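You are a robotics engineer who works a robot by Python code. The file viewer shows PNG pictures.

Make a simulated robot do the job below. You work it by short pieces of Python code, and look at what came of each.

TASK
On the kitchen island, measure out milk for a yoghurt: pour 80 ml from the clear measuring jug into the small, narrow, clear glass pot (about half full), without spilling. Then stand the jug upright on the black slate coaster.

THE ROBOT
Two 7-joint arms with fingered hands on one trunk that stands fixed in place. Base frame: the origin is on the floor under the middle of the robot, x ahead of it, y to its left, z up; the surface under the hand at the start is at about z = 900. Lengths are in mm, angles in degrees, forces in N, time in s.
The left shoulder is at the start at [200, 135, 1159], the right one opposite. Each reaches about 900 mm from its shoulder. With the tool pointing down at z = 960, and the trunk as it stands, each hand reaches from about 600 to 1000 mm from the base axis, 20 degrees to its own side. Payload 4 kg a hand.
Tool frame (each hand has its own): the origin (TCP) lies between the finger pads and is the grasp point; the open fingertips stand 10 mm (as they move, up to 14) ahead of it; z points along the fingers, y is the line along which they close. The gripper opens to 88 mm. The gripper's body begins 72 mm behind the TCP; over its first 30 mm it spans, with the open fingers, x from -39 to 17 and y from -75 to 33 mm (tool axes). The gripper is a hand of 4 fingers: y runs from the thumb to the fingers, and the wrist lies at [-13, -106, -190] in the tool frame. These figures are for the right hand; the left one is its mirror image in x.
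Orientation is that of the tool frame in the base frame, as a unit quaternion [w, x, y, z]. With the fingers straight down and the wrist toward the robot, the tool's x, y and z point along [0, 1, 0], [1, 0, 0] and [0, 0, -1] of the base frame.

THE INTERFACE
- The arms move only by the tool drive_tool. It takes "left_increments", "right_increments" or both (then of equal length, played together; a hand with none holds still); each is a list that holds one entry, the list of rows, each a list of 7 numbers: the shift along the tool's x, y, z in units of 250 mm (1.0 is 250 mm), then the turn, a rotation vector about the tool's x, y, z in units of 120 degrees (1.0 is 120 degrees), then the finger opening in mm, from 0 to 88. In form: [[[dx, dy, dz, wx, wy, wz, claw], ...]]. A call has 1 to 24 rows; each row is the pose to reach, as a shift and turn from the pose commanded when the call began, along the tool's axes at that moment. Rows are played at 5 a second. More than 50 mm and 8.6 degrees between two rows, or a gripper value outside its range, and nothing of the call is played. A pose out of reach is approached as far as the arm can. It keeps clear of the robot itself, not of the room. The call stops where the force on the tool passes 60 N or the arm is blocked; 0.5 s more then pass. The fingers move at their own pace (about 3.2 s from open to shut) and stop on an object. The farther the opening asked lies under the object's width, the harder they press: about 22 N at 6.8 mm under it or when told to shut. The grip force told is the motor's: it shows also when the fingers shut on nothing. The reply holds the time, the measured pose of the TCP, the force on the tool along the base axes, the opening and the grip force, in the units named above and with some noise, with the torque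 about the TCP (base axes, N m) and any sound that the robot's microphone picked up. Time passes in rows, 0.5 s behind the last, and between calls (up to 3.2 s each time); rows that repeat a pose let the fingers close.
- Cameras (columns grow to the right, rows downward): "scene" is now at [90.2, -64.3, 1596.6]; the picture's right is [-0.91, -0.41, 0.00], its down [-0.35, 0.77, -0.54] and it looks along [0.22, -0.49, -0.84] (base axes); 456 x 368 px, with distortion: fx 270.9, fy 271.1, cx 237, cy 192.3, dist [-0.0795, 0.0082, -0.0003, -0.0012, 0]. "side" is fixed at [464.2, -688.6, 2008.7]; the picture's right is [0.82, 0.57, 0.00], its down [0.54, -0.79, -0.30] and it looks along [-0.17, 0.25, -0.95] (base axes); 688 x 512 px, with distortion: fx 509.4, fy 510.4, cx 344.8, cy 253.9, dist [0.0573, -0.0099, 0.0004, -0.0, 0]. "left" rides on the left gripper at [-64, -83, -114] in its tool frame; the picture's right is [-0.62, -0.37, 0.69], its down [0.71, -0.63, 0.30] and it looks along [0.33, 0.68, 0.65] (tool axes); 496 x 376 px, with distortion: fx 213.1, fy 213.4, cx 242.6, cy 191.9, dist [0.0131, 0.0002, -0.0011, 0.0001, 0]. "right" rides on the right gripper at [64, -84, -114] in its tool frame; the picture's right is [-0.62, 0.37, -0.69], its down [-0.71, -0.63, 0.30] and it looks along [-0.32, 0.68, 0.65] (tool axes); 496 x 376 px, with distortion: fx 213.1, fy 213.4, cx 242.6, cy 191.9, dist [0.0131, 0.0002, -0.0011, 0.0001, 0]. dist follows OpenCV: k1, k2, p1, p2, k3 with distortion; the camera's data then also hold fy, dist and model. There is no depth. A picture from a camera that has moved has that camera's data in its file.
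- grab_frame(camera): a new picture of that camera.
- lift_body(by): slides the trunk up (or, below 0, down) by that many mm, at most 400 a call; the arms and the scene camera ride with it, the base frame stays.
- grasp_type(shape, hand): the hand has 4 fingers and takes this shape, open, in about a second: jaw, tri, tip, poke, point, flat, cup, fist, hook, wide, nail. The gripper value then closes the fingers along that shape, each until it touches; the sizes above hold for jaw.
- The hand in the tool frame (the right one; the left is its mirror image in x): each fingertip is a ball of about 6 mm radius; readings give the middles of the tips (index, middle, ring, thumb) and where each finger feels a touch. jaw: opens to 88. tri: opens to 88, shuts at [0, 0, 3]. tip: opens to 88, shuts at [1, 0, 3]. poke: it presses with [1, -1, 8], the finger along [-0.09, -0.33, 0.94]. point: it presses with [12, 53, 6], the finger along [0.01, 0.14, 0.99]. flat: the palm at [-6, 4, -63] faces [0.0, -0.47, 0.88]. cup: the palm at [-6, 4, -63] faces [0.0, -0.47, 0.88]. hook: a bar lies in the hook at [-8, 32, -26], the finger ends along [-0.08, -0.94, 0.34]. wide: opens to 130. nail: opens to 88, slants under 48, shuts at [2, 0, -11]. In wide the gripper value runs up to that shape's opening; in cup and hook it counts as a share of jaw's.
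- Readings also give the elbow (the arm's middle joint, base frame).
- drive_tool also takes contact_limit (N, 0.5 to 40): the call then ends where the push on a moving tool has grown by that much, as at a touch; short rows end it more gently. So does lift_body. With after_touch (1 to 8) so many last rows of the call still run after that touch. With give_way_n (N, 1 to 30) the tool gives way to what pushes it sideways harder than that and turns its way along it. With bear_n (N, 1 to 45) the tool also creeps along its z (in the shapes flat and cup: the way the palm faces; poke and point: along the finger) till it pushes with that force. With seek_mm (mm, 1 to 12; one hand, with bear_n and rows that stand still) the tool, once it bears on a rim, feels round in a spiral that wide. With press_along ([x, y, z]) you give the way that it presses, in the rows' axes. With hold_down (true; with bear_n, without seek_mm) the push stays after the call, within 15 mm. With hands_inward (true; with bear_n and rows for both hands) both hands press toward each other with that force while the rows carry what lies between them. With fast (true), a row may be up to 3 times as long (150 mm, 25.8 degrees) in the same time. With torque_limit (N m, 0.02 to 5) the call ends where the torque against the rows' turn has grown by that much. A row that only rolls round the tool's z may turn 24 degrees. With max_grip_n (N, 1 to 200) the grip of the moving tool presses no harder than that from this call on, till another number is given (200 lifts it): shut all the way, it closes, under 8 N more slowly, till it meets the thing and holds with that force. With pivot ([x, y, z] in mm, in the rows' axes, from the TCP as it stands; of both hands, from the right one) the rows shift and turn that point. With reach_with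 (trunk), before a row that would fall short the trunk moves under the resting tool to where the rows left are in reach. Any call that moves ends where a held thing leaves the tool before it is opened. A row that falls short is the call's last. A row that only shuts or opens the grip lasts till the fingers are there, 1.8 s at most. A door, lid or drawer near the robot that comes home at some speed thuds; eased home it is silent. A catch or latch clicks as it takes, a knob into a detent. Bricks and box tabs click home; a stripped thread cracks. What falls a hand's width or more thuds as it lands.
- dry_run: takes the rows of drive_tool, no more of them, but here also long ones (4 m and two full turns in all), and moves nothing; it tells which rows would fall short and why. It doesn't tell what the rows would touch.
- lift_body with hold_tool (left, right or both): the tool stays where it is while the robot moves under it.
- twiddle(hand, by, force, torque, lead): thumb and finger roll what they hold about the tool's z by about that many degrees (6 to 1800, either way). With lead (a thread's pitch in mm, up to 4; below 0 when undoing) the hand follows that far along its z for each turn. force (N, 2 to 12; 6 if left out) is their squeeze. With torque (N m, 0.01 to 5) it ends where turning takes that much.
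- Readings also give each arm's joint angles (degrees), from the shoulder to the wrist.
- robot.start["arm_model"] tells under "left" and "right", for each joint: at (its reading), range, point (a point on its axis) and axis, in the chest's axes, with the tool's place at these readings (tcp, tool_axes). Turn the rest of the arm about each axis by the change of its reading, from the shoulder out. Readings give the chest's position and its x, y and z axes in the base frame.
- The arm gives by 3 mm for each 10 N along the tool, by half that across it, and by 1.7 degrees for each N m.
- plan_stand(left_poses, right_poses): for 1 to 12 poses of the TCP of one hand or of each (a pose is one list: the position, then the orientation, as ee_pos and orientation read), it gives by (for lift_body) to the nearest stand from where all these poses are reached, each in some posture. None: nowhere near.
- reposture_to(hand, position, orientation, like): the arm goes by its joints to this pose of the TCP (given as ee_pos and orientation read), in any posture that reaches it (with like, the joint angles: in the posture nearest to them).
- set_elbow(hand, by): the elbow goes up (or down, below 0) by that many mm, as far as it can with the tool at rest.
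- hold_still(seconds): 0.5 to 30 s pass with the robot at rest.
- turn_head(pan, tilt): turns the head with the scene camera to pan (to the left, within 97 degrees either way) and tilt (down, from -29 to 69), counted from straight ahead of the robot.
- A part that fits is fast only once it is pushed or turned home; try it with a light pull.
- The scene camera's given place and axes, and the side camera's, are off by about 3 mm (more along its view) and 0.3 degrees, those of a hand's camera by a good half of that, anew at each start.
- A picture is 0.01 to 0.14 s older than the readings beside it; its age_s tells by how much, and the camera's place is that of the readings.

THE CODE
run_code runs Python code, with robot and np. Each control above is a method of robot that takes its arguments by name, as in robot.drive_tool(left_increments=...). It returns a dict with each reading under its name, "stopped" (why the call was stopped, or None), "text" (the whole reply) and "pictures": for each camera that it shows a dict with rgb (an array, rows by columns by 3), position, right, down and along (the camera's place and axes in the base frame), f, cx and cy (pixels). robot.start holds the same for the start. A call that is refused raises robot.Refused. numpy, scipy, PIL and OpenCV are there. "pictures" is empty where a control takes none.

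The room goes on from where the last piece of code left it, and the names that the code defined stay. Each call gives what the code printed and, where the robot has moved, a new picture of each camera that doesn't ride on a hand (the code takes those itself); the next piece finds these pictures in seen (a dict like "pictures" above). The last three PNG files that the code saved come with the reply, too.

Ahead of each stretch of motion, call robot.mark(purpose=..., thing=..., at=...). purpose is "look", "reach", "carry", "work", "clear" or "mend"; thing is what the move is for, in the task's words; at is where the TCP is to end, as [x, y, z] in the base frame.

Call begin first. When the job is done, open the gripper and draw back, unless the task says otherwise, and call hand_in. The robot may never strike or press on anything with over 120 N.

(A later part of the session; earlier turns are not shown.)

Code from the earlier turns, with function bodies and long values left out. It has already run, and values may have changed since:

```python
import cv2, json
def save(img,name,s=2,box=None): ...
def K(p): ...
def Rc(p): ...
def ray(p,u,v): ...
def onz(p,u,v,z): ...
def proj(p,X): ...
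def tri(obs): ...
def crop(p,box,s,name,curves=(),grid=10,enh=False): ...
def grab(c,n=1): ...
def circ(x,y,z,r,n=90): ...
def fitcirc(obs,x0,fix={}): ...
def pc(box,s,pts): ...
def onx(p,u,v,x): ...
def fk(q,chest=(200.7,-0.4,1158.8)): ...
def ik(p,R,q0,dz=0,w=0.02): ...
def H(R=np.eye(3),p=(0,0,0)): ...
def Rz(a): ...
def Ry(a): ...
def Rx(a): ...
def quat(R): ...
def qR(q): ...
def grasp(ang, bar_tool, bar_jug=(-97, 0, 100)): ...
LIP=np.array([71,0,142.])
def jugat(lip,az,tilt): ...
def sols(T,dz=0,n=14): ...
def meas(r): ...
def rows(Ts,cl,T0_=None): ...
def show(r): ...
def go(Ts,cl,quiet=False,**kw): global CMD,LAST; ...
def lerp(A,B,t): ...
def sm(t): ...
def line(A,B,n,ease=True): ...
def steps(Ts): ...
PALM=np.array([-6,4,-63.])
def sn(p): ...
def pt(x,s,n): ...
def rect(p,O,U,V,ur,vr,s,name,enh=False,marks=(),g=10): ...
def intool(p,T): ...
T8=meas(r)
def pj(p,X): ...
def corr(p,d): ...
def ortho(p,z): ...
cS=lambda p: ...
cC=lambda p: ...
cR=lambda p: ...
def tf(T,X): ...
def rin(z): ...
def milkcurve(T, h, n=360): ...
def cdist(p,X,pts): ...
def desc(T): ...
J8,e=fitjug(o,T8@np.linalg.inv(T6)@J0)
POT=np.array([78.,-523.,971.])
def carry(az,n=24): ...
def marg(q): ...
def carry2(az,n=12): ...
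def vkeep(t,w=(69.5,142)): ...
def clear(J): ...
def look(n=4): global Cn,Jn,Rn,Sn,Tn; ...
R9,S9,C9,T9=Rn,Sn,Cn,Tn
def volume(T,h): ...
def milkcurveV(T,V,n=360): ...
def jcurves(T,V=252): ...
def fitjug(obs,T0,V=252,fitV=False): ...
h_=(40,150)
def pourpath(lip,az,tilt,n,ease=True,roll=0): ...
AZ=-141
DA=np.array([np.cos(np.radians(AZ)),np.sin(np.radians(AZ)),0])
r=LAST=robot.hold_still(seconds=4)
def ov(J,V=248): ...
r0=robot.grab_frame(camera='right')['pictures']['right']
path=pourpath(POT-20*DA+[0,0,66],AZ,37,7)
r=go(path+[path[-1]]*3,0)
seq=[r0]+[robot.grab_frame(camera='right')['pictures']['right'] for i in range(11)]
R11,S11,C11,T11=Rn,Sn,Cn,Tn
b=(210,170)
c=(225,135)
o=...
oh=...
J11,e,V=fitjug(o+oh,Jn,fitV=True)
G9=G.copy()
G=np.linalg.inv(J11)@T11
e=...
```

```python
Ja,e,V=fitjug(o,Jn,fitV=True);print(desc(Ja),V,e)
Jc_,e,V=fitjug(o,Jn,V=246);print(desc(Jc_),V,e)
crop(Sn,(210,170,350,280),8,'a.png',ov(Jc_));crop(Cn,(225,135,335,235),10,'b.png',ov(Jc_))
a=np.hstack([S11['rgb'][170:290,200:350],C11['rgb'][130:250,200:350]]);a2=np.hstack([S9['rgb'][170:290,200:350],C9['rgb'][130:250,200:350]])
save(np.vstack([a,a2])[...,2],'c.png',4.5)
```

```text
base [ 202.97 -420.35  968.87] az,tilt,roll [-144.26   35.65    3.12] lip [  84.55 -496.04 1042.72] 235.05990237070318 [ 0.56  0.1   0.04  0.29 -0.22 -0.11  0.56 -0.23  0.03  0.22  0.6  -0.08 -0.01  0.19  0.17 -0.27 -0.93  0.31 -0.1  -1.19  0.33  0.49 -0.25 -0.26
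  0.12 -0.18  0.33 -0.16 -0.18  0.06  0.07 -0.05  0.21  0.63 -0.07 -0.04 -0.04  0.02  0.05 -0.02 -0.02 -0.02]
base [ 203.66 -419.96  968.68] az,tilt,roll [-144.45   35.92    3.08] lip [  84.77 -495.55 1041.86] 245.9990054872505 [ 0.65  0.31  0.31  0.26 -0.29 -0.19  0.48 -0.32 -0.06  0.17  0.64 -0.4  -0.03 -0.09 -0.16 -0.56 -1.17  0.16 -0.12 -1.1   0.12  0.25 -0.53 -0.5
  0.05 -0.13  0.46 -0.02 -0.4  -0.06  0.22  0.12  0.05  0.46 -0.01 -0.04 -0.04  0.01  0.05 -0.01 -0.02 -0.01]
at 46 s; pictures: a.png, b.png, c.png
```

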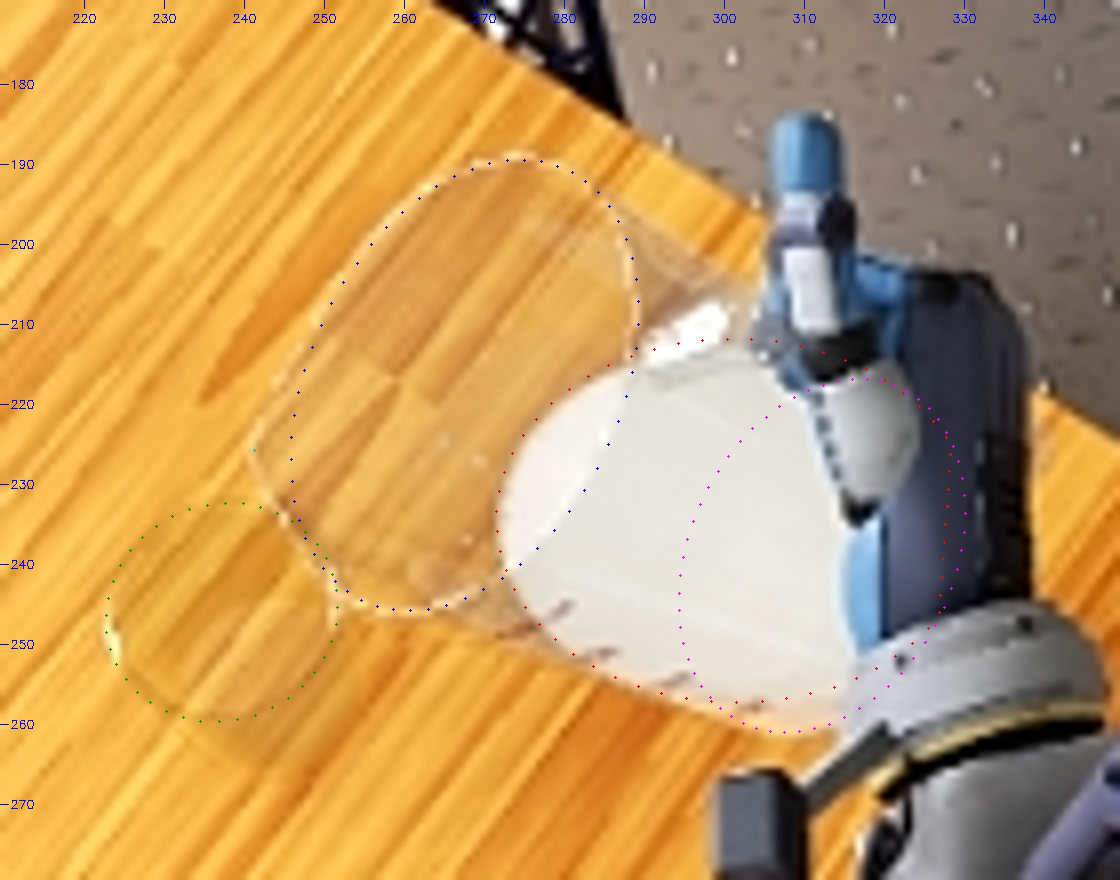

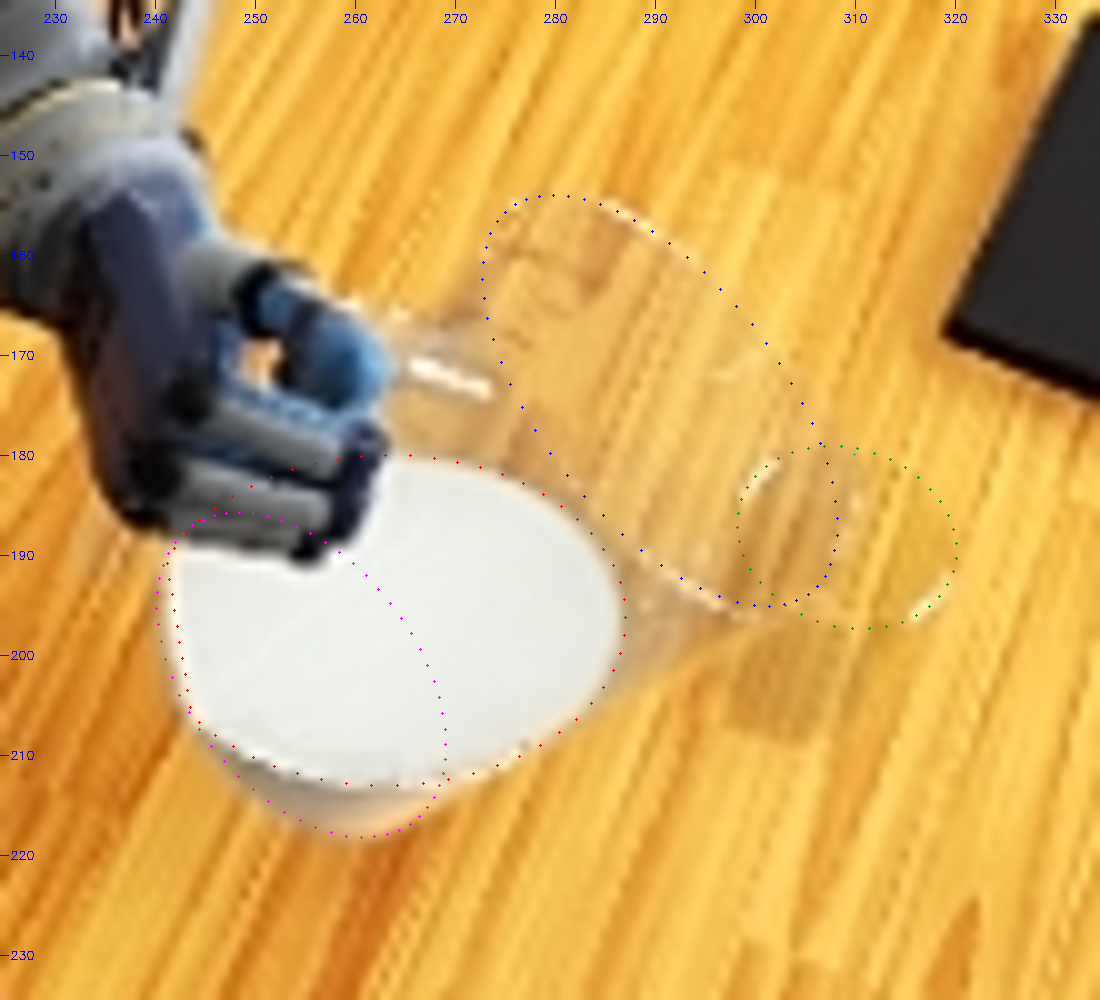

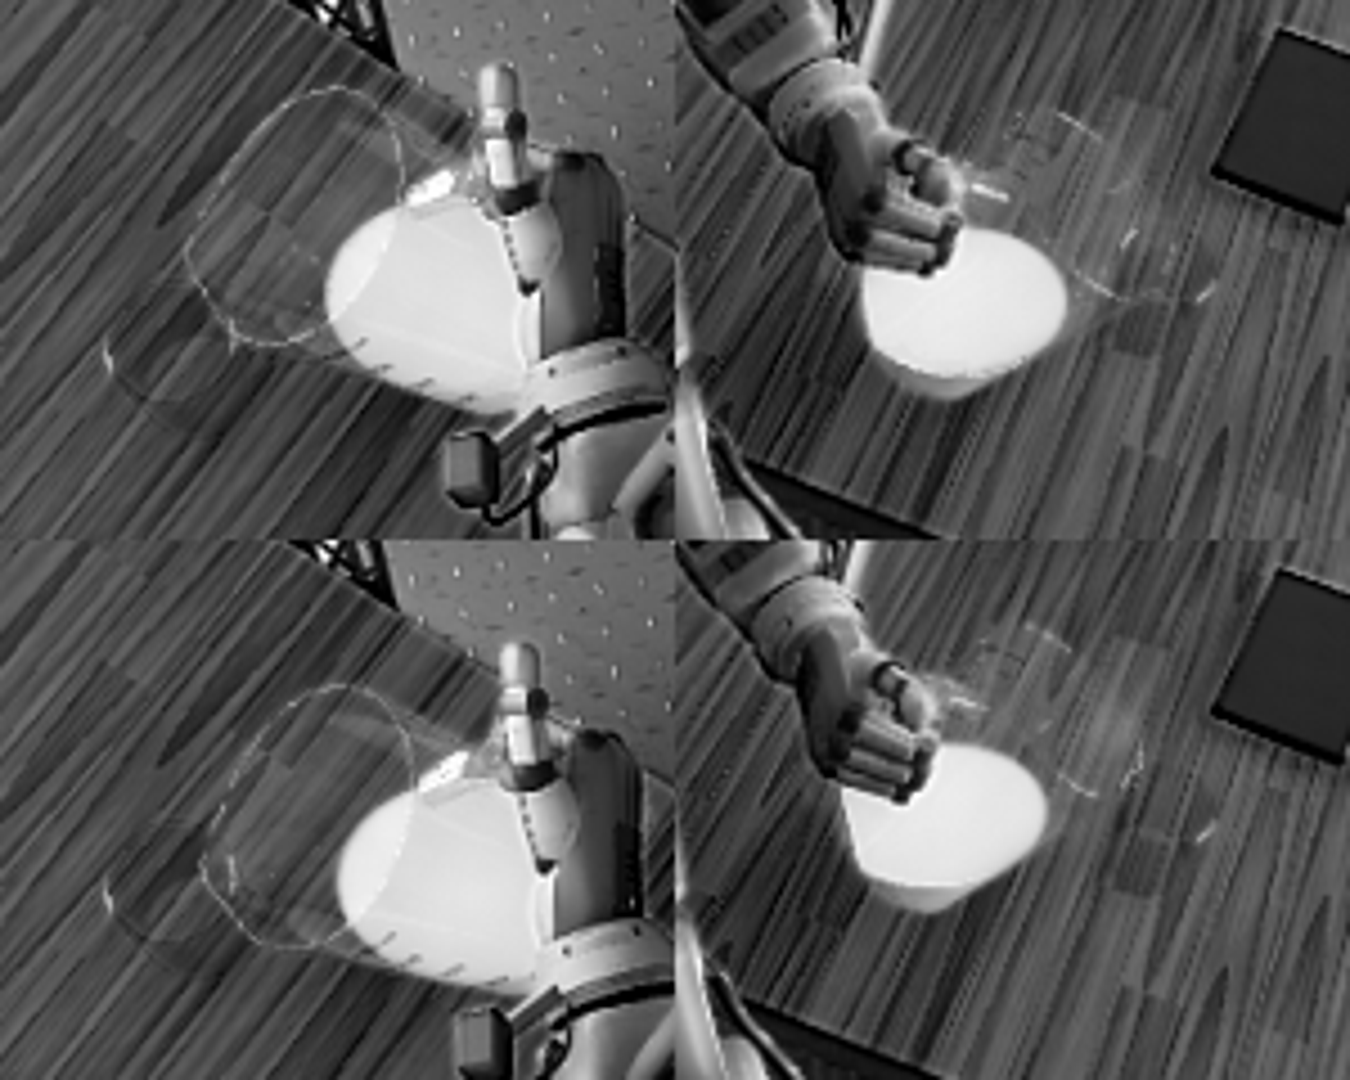

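```python
J11=Jc_;G=np.linalg.inv(J11)@T11
path=pourpath(POT-9*DA+[0,0,22],AZ,53,12)
robot.mark(purpose="work",thing="pour milk from the jug into the glass pot",at=path[-1][:3,3].round().tolist())
r=go(path,0)
print([sn(p) for p in r['right_fingertips']])
seq=[robot.grab_frame(camera='right')['pictures']['right'] for i in range(24)]
def sheet(seq,name):
    save(np.vstack([np.hstack([seq[j*3+i]['rgb'][170:376,80:420] for i in range(3)]) for j in range(len(seq)//3)]),name,1.3)
sheet(seq[::2],'a.png')
look(1);crop(Sn,(200,180,350,290),8,'b.png',ov(Jn));crop(Cn,(225,135,335,235),10,'c.png',ov(Jn))
```

```text
err [-1.83  1.9  -0.2 ] [-0.07  0.29 -0.13]
t: 48.7
right_ee_pos: [132.5, -440.1, 1072.2]
right_orientation: [-0.544, -0.229, 0.79, 0.164]
right_ft_force: [0.3, -0.4, -4.0]
right_ft_torque: [0.1, 0.17, -0.01]
right_finger_gap: 0.0
right_finger_force: 22.0
right_shape: hook
right_fingertips: [[6.1, -5.9, -51.0], [-9.3, -3.5, -54.9], [-23.4, -3.7, -60.5], [42.6, 40.4, -34.7]]
right_touch: [[6.7, -2.3, -53.0], [-8.2, -0.9, -56.7], [-23.1, -1.9, -62.3], [21.1, -0.3, -55.8]]
right_joint angles: [55.0, 49.4, -19.8, 117.2, -36.2, 94.5, -149.2]
right_elbow: [360.6, -383.4, 1365.9]
right joints allow a turn about the tool's z of: [160.0, -50.0]
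chest position: [201.7, -0.2, 1158.1]
[array([ 6.1 , -3.1 , 15.25]), array([-9.3 , -2.82, 10.68]), array([-23.4 ,  -5.62,   5.83]), array([42.6 , 45.44,  7.88])]
base [ 204.   -417.47  963.65] az,tilt,roll [-141.3    52.73   -0.21] lip [  82.59 -515.42  993.15]
at 50 s; pictures: scene, side, a.png, b.png, c.png
```

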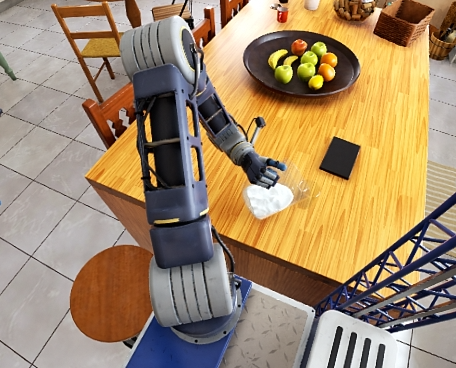

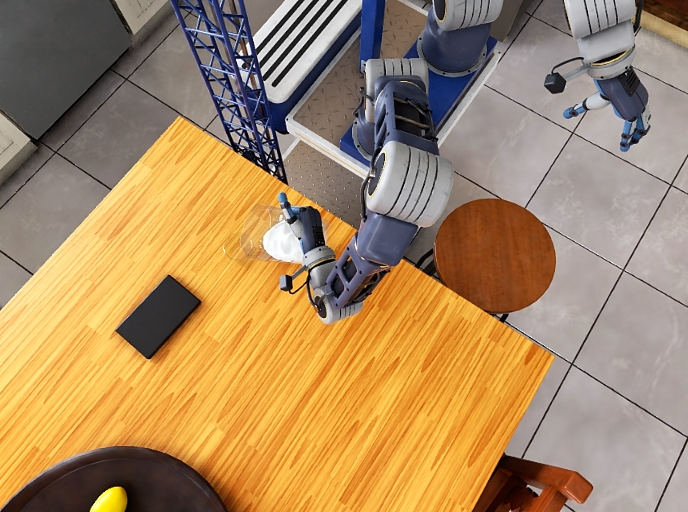

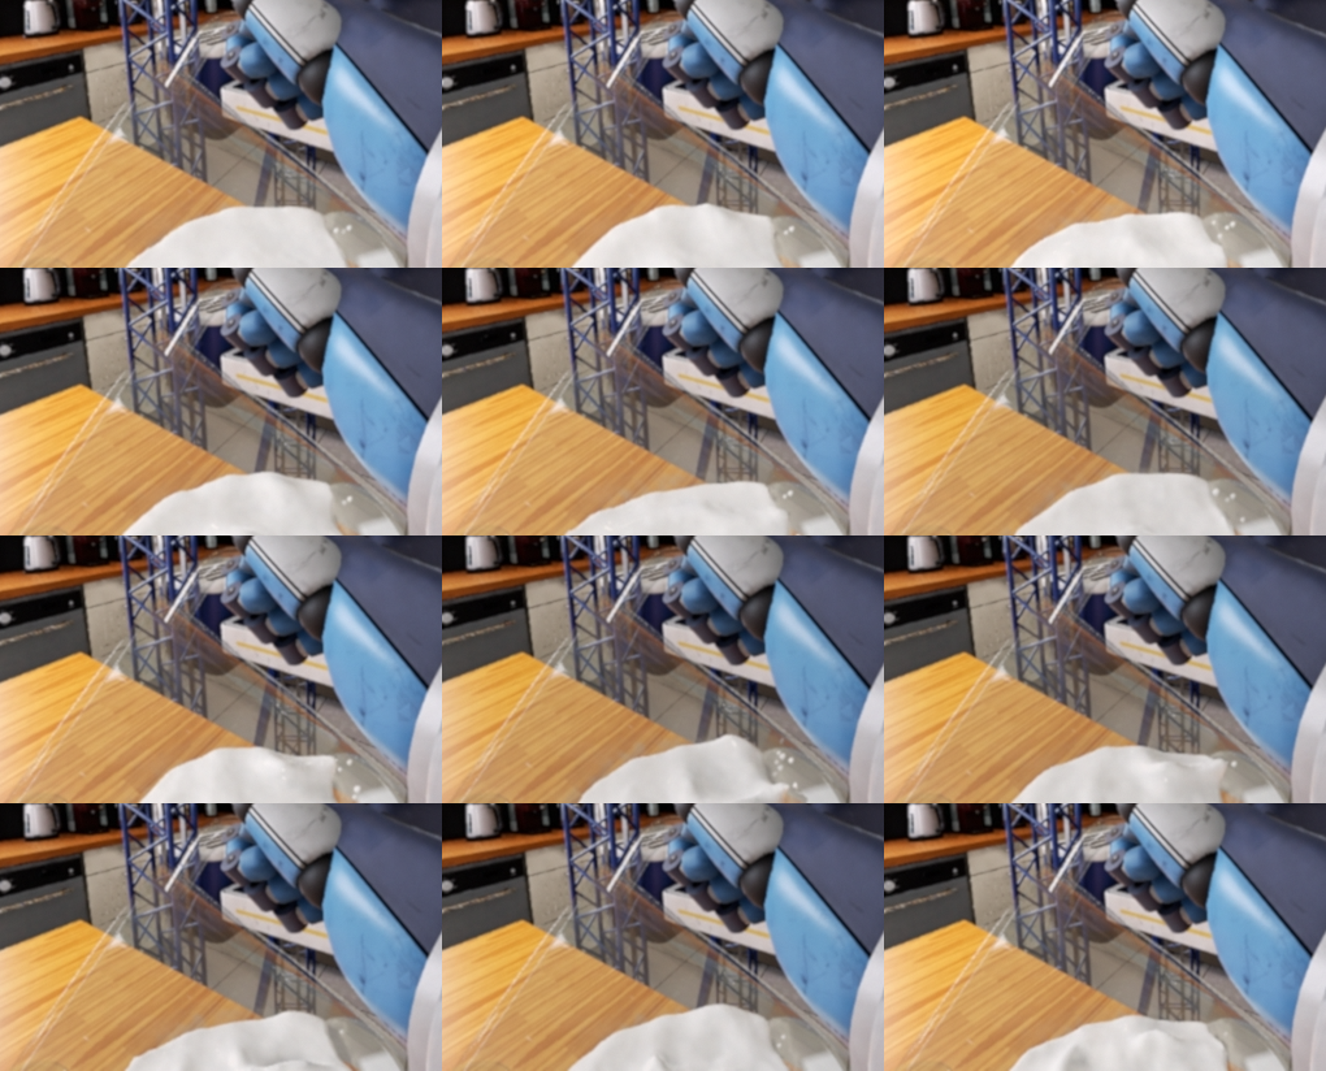

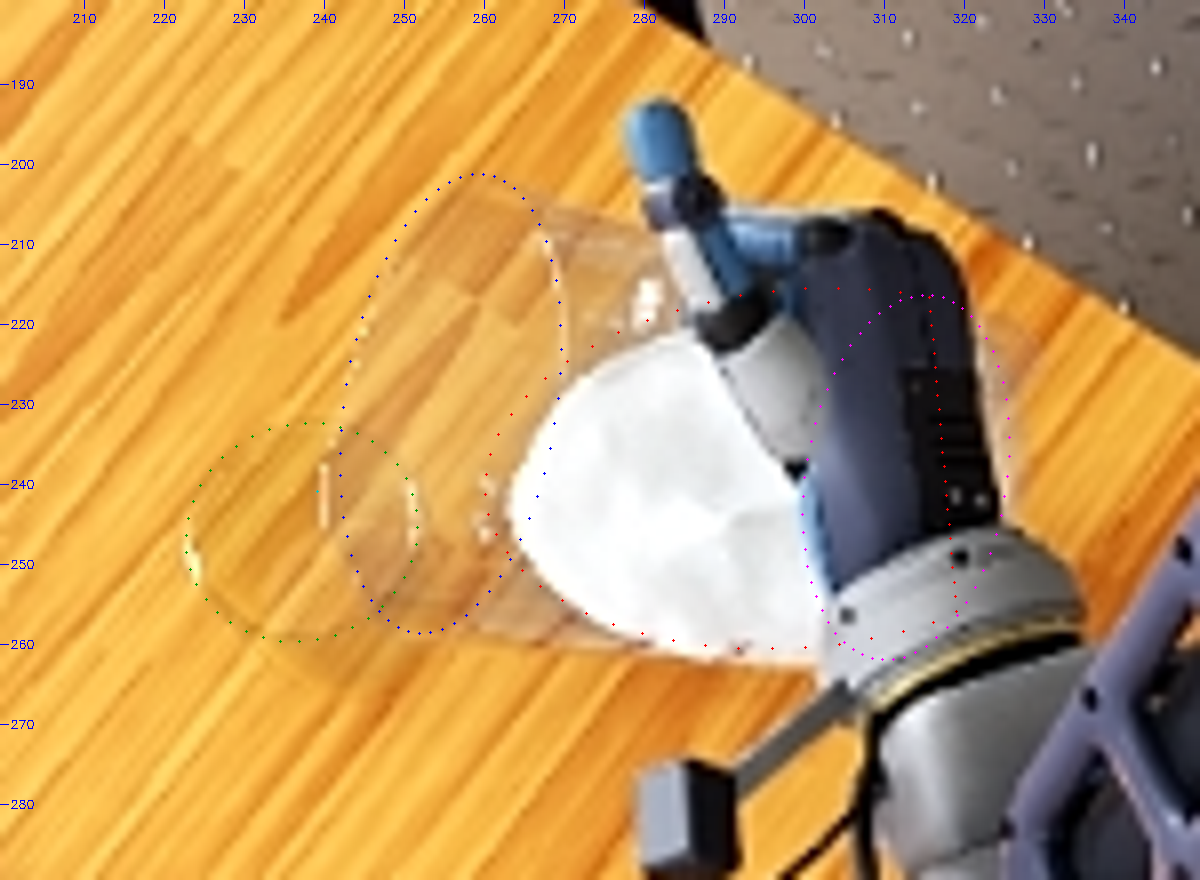

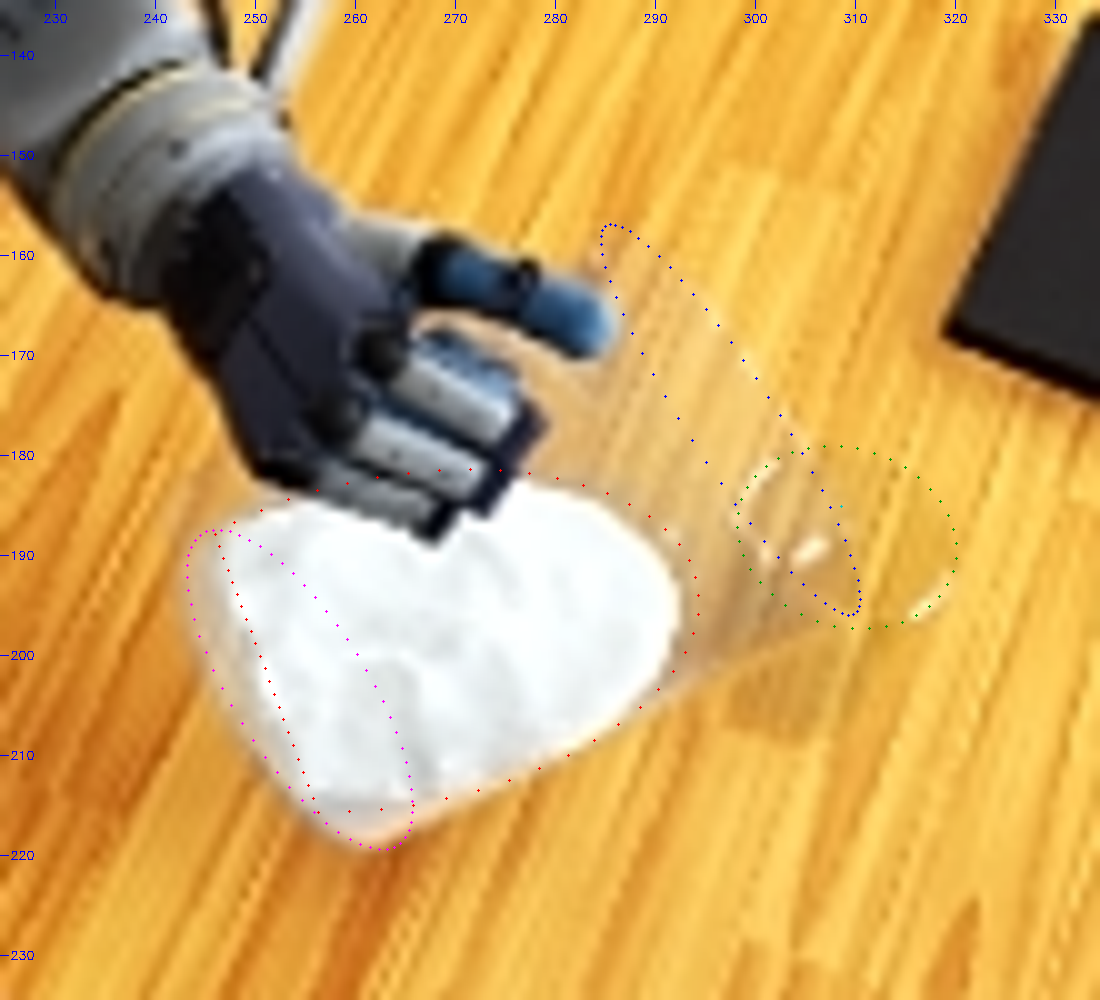

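```python
def track(seq,box):
    g=[cv2.cvtColor(np.asarray(s['rgb']).astype(np.uint8),cv2.COLOR_RGB2GRAY).astype(np.float32) for s in seq]
    x0,y0,x1,y1=box;t=g[0][y0:y1,x0:x1];out=[]
    for a in g:
        cc=cv2.matchTemplate(a[y0-5:y1+5,x0-5:x1+5],t,cv2.TM_CCOEFF_NORMED);cc=cv2.resize(cc,None,fx=10,fy=10,interpolation=cv2.INTER_LANCZOS4)
        j,i=np.unravel_index(cc.argmax(),cc.shape);out.append(((i-54.5)/10,(j-54.5)/10))
    return np.array(out)
def ridge(seq,v,u0,u1,ch=2):
    out=[]
    for s in seq:
        a=np.asarray(s['rgb']).astype(float)[v-1:v+2,u0:u1,ch].mean(0);i=int(np.clip(a.argmax(),1,len(a)-2))
        out.append(u0+i+(a[i-1]-a[i+1])/(2*(a[i-1]-2*a[i]+a[i+1])-1e-9))
    return np.array(out)
print('handle',ridge(seq,231,203,222))
print('rim',ridge(seq,300,130,155))
print('rim low',ridge(seq,350,100,130))
print('finger',track(seq,(262,200,300,232)).T)
A=np.array([s['rgb'] for s in seq]).astype(float);A/=A[:,:150].mean((1,2,3))[:,None,None,None]
save(np.clip(A.std(0).mean(2)*2500,0,255)[150:,60:420],'a.png',3)
seqS=[robot.grab_frame(camera='side')['pictures']['side'] for i in range(9)]
save(np.vstack([np.hstack([seqS[j*3+i]['rgb'][195:275,215:315] for i in range(3)]) for j in range(3)]),'b.png',4.5)
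```

```text
handle [209.98 210.34 209.96 210.51 209.9  210.17 210.18 209.97 210.53 209.39 209.39 210.68 209.61 210.7  209.76 210.06 210.18 209.91 210.4  209.65 210.49
 209.55 210.71 210.69]
rim [138.88 139.48 138.05 139.48 138.89 139.26 138.7  137.97 140.2  137.83 137.79 140.22 136.77 140.24 138.26 138.95 138.88 137.84 139.45 137.72 139.62
 136.8  140.08 140.06]
rim low [105.4  106.58 105.74 107.92 105.85 113.4  106.93 106.06 108.93 110.98 111.04 109.35 104.76 108.95 104.71 112.97 107.13 105.57 108.31 103.36 108.5
 104.77 108.9  108.9 ]
finger [[ 0.05 -0.05  0.05  0.05 -0.05 -0.05 -0.05  0.05  0.05  0.05  0.05 -0.05  0.05  0.05  0.05 -0.05  0.05  0.05  0.05  0.05 -0.05  0.05 -0.05  0.05]
 [ 0.05 -0.05  0.05  0.05 -0.05 -0.05 -0.05 -0.05  0.05 -0.05 -0.05 -0.05 -0.05 -0.05  0.05 -0.05  0.05 -0.05 -0.05 -0.05 -0.05 -0.05 -0.05 -0.05]]
at 54 s; pictures: a.png, b.png
```

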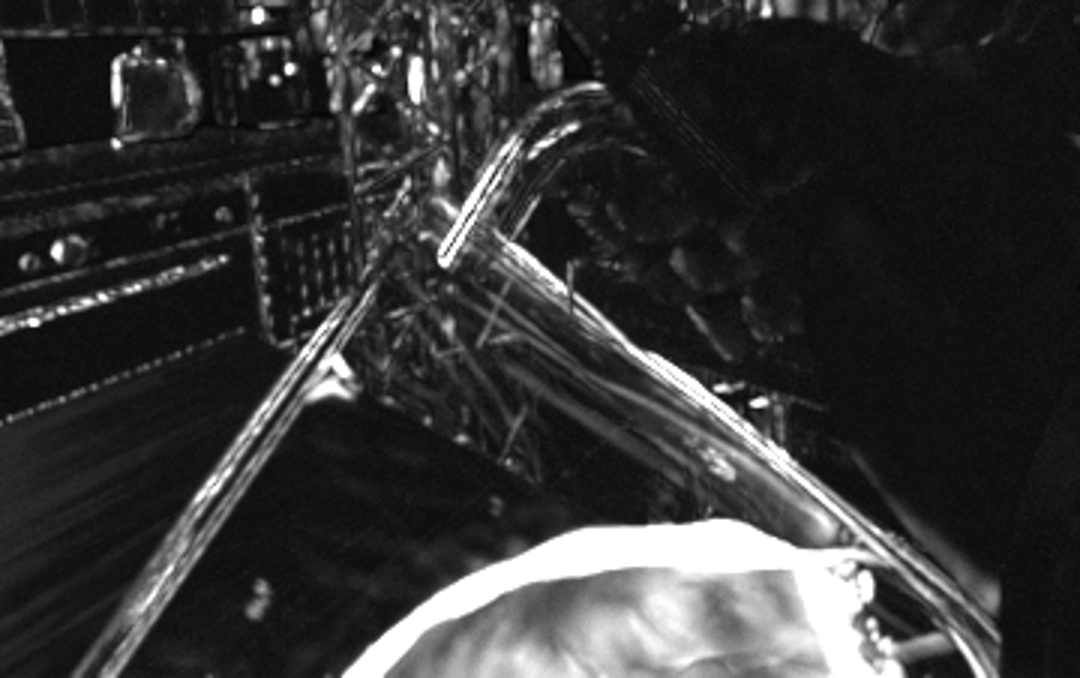

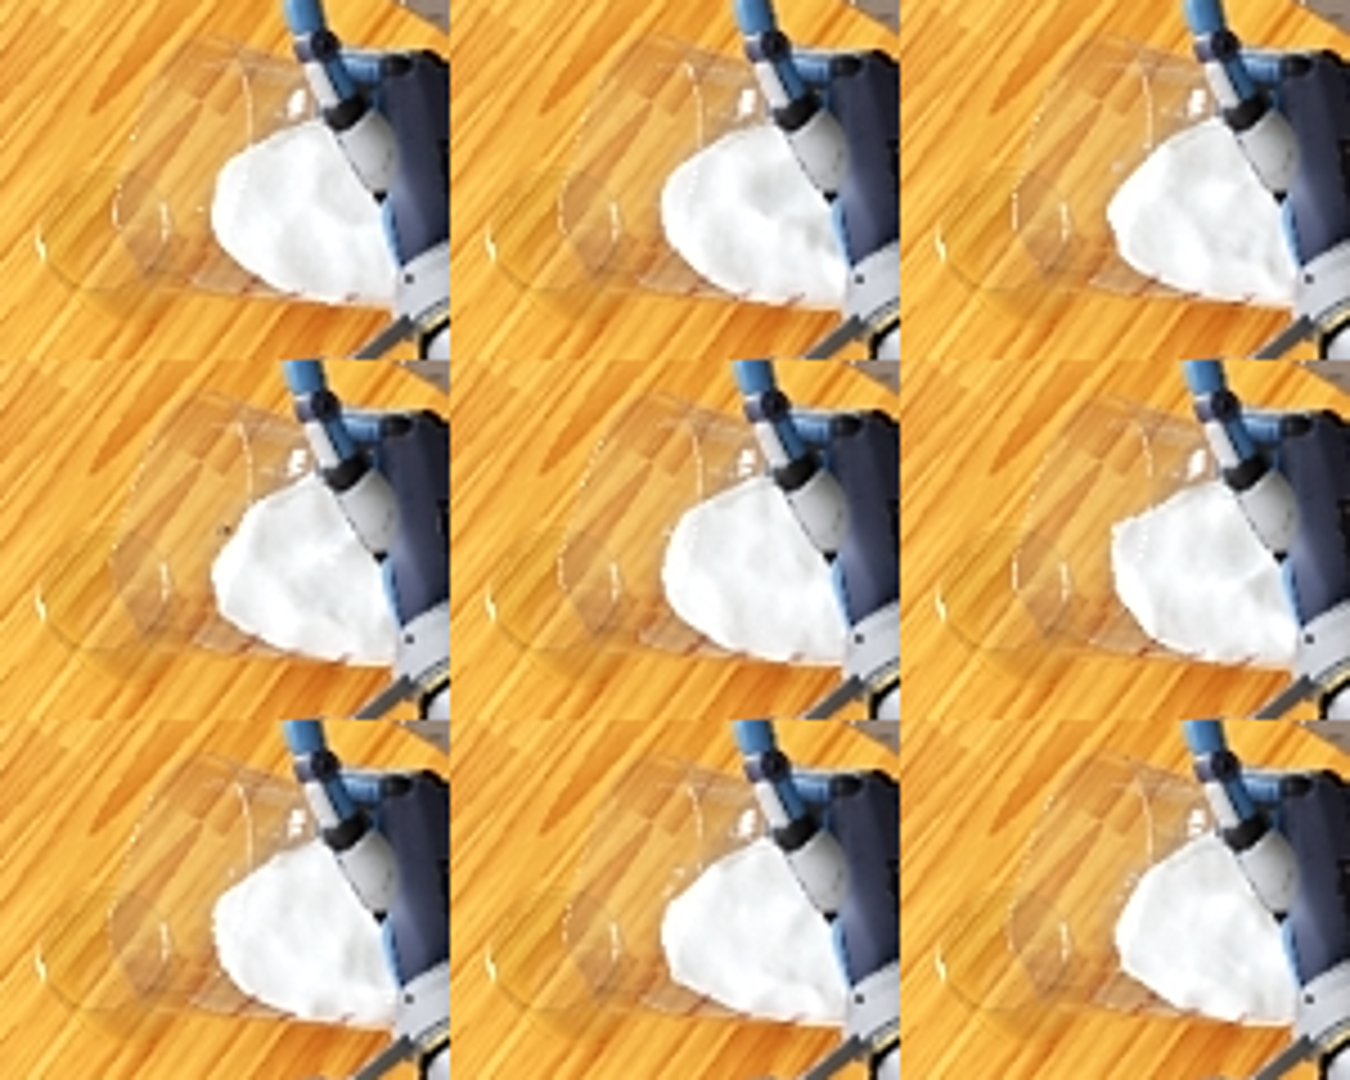

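```python
W0=[]
for i in range(3):
    r=LAST=robot.hold_still(seconds=2.5);W0.append(r['right_mean force']);print(r['right_mean force'],r['right_ft_force'],r['right_ft_torque'])
print(r['right_fingertips'],r['right_touch'])
look(4);crop(Sn,(200,180,350,290),8,'b.png',ov(Jn));crop(Cn,(225,135,335,235),10,'c.png',ov(Jn));crop(Rn,(40,150,420,376),3,'a.png',ov(Jn),grid=20)
R12,S12,C12,T12=Rn,Sn,Cn,Tn
```

```text
[-0.22, 0.11, -4.12] [0.8, 0.6, -5.1] [0.11, 0.06, 0.04]
[0.17, 0.03, -4.12] [0.9, 0.4, -3.3] [0.14, -0.03, 0.03]
[-0.16, -0.03, -4.31] [0.5, 0.4, -5.4] [-0.01, 0.19, 0.01]
[[6.1, -5.9, -51.0], [-9.3, -3.5, -54.9], [-23.4, -3.7, -60.5], [42.6, 40.4, -34.7]] [[6.9, -1.9, -53.1], [-7.7, -1.3, -57.0], [-22.7, -2.1, -61.4], [21.3, -1.4, -56.8]]
base [ 204.28 -417.32  963.84] az,tilt,roll [-141.4    52.89   -0.21] lip [  82.63 -515.1   992.91]
at 65 s; pictures: scene, side, b.png, c.png, a.png
```

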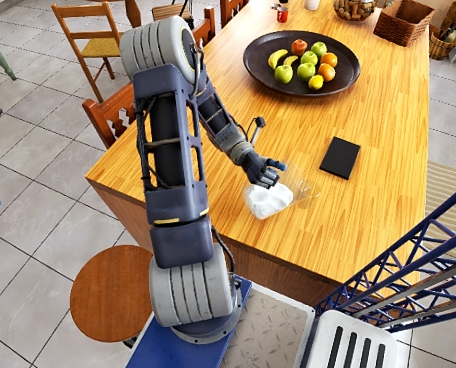

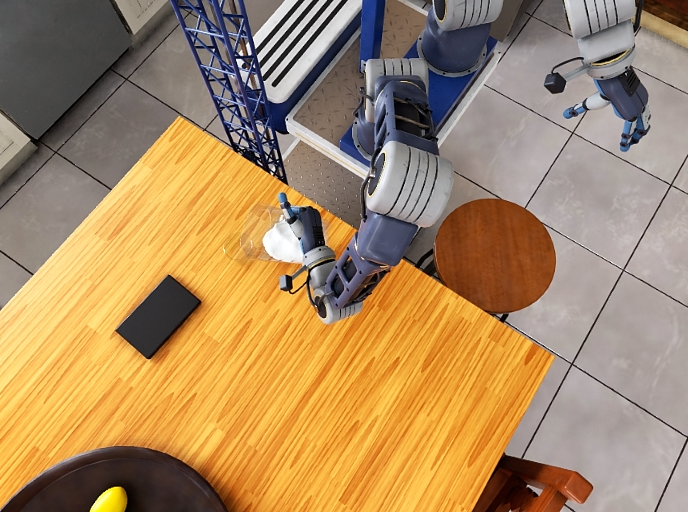

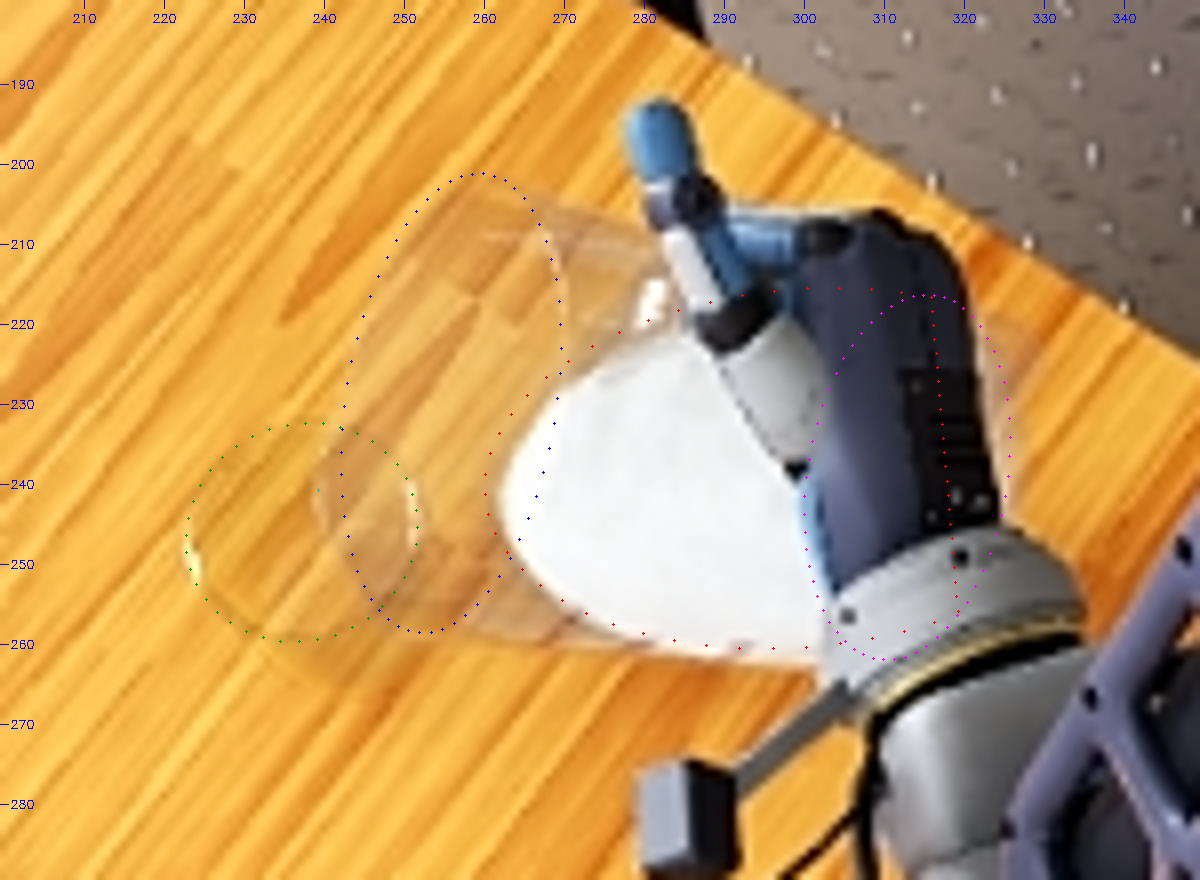

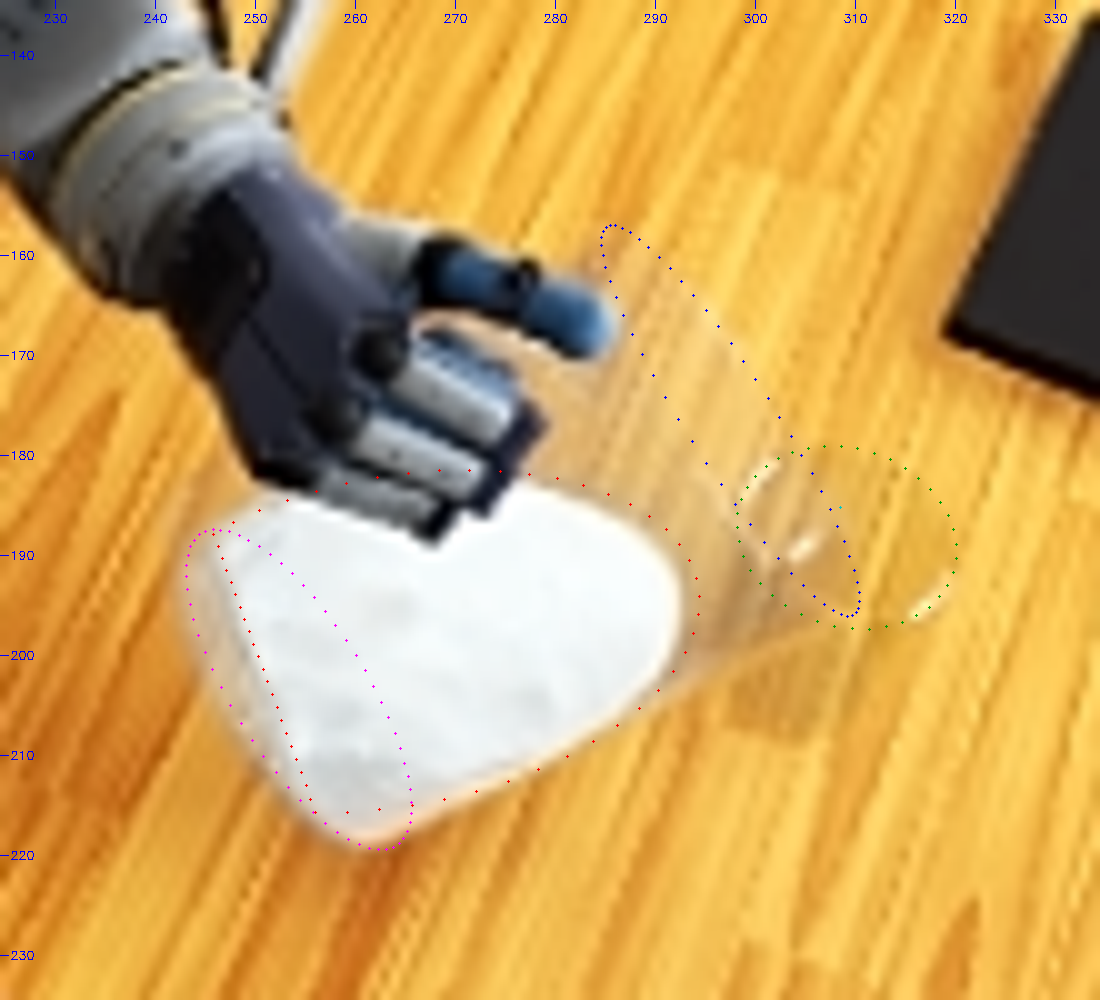

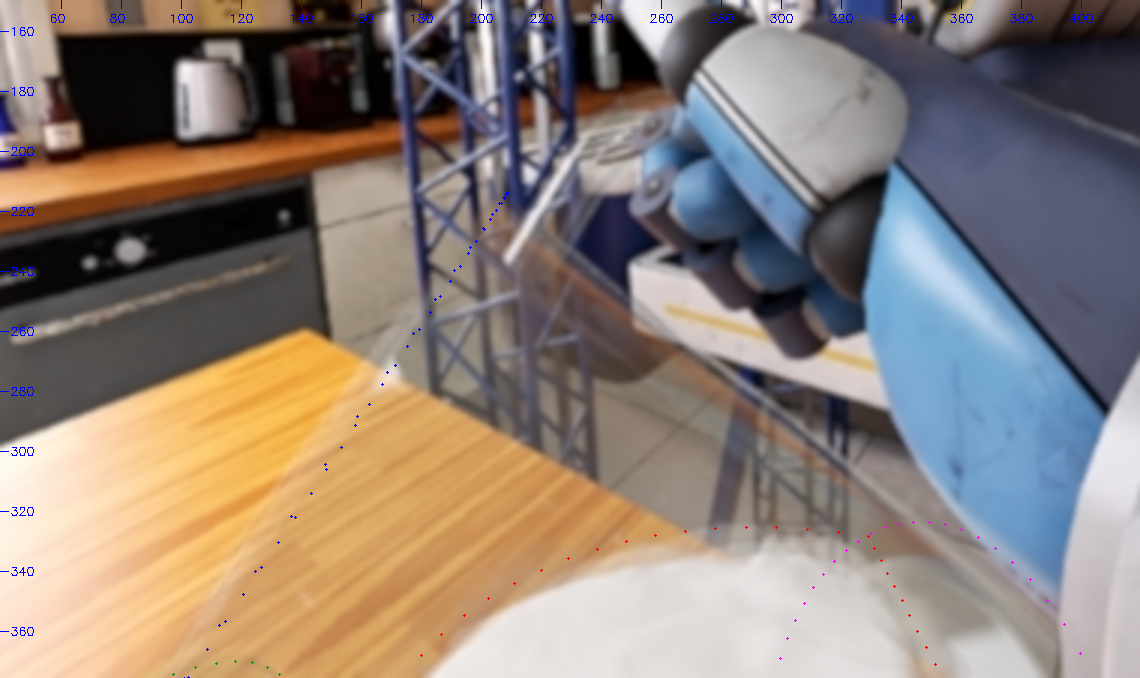

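```python
LP=POT-8*DA+[0,0,13]
print(clear(jugat(LP,AZ,59)),clear(jugat(LP,AZ,66)))
def film(name,n=4):
    a=[robot.grab_frame(camera='side')['pictures']['side'] for i in range(n)];b=[robot.grab_frame(camera='scene')['pictures']['scene'] for i in range(n)]
    save(np.vstack([np.hstack([s['rgb'][212:277,215:290] for s in a]),np.hstack([s['rgb'][160:225,260:335] for s in b])]),name,4.7)
    def av(ps):
        p=dict(ps[-1]);p['rgb']=np.mean([q['rgb'].astype(float) for q in ps],0);return p
    return cS(av(a)),cC(av(b))
path=pourpath(LP,AZ,59,10)
robot.mark(purpose="work",thing="pour milk from the jug into the glass pot",at=path[-1][:3,3].round().tolist())
r=go(path,0)
Sn,Cn=film('a.png');Tn=meas(r);Jn=Tn@np.linalg.inv(G);print(desc(Jn))
crop(Sn,(210,195,310,280),10,'b.png',ov(Jn));crop(Cn,(255,155,335,225),12,'c.png',ov(Jn))
```

```text
(np.float64(25.4), np.float64(13.0)) (np.float64(41.9), np.float64(13.0))
err [-0.04  0.85  2.07] [0.   0.18 0.05]
t: 67.5
right_ee_pos: [126.7, -447.3, 1074.0]
right_orientation: [-0.503, -0.255, 0.806, 0.18]
right_ft_force: [-1.6, -0.9, -4.7]
right_ft_torque: [-0.2, 0.45, -0.01]
right_finger_gap: 0.0
right_finger_force: 22.3
right_shape: hook
right_fingertips: [[6.1, -5.9, -51.0], [-9.3, -3.5, -54.9], [-23.4, -3.7, -60.5], [42.6, 40.4, -34.7]]
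right_touch: [[8.4, 14.2, -47.0], [-7.9, -1.8, -57.1], [-23.2, -1.9, -62.2], [22.1, -0.4, -55.5]]
right_joint angles: [57.2, 47.8, -18.7, 116.9, -37.9, 93.9, -155.2]
right_elbow: [344.5, -388.9, 1373.5]
right joints allow a turn about the tool's z of: [170.0, -40.0]
chest position: [201.7, -0.2, 1158.1]
base [ 206.86 -417.43  973.54] az,tilt,roll [-141.13   58.86   -0.22] lip [  83.97 -517.15  986.2 ]
at 68 s; pictures: scene, side, a.png, b.png, c.png
```

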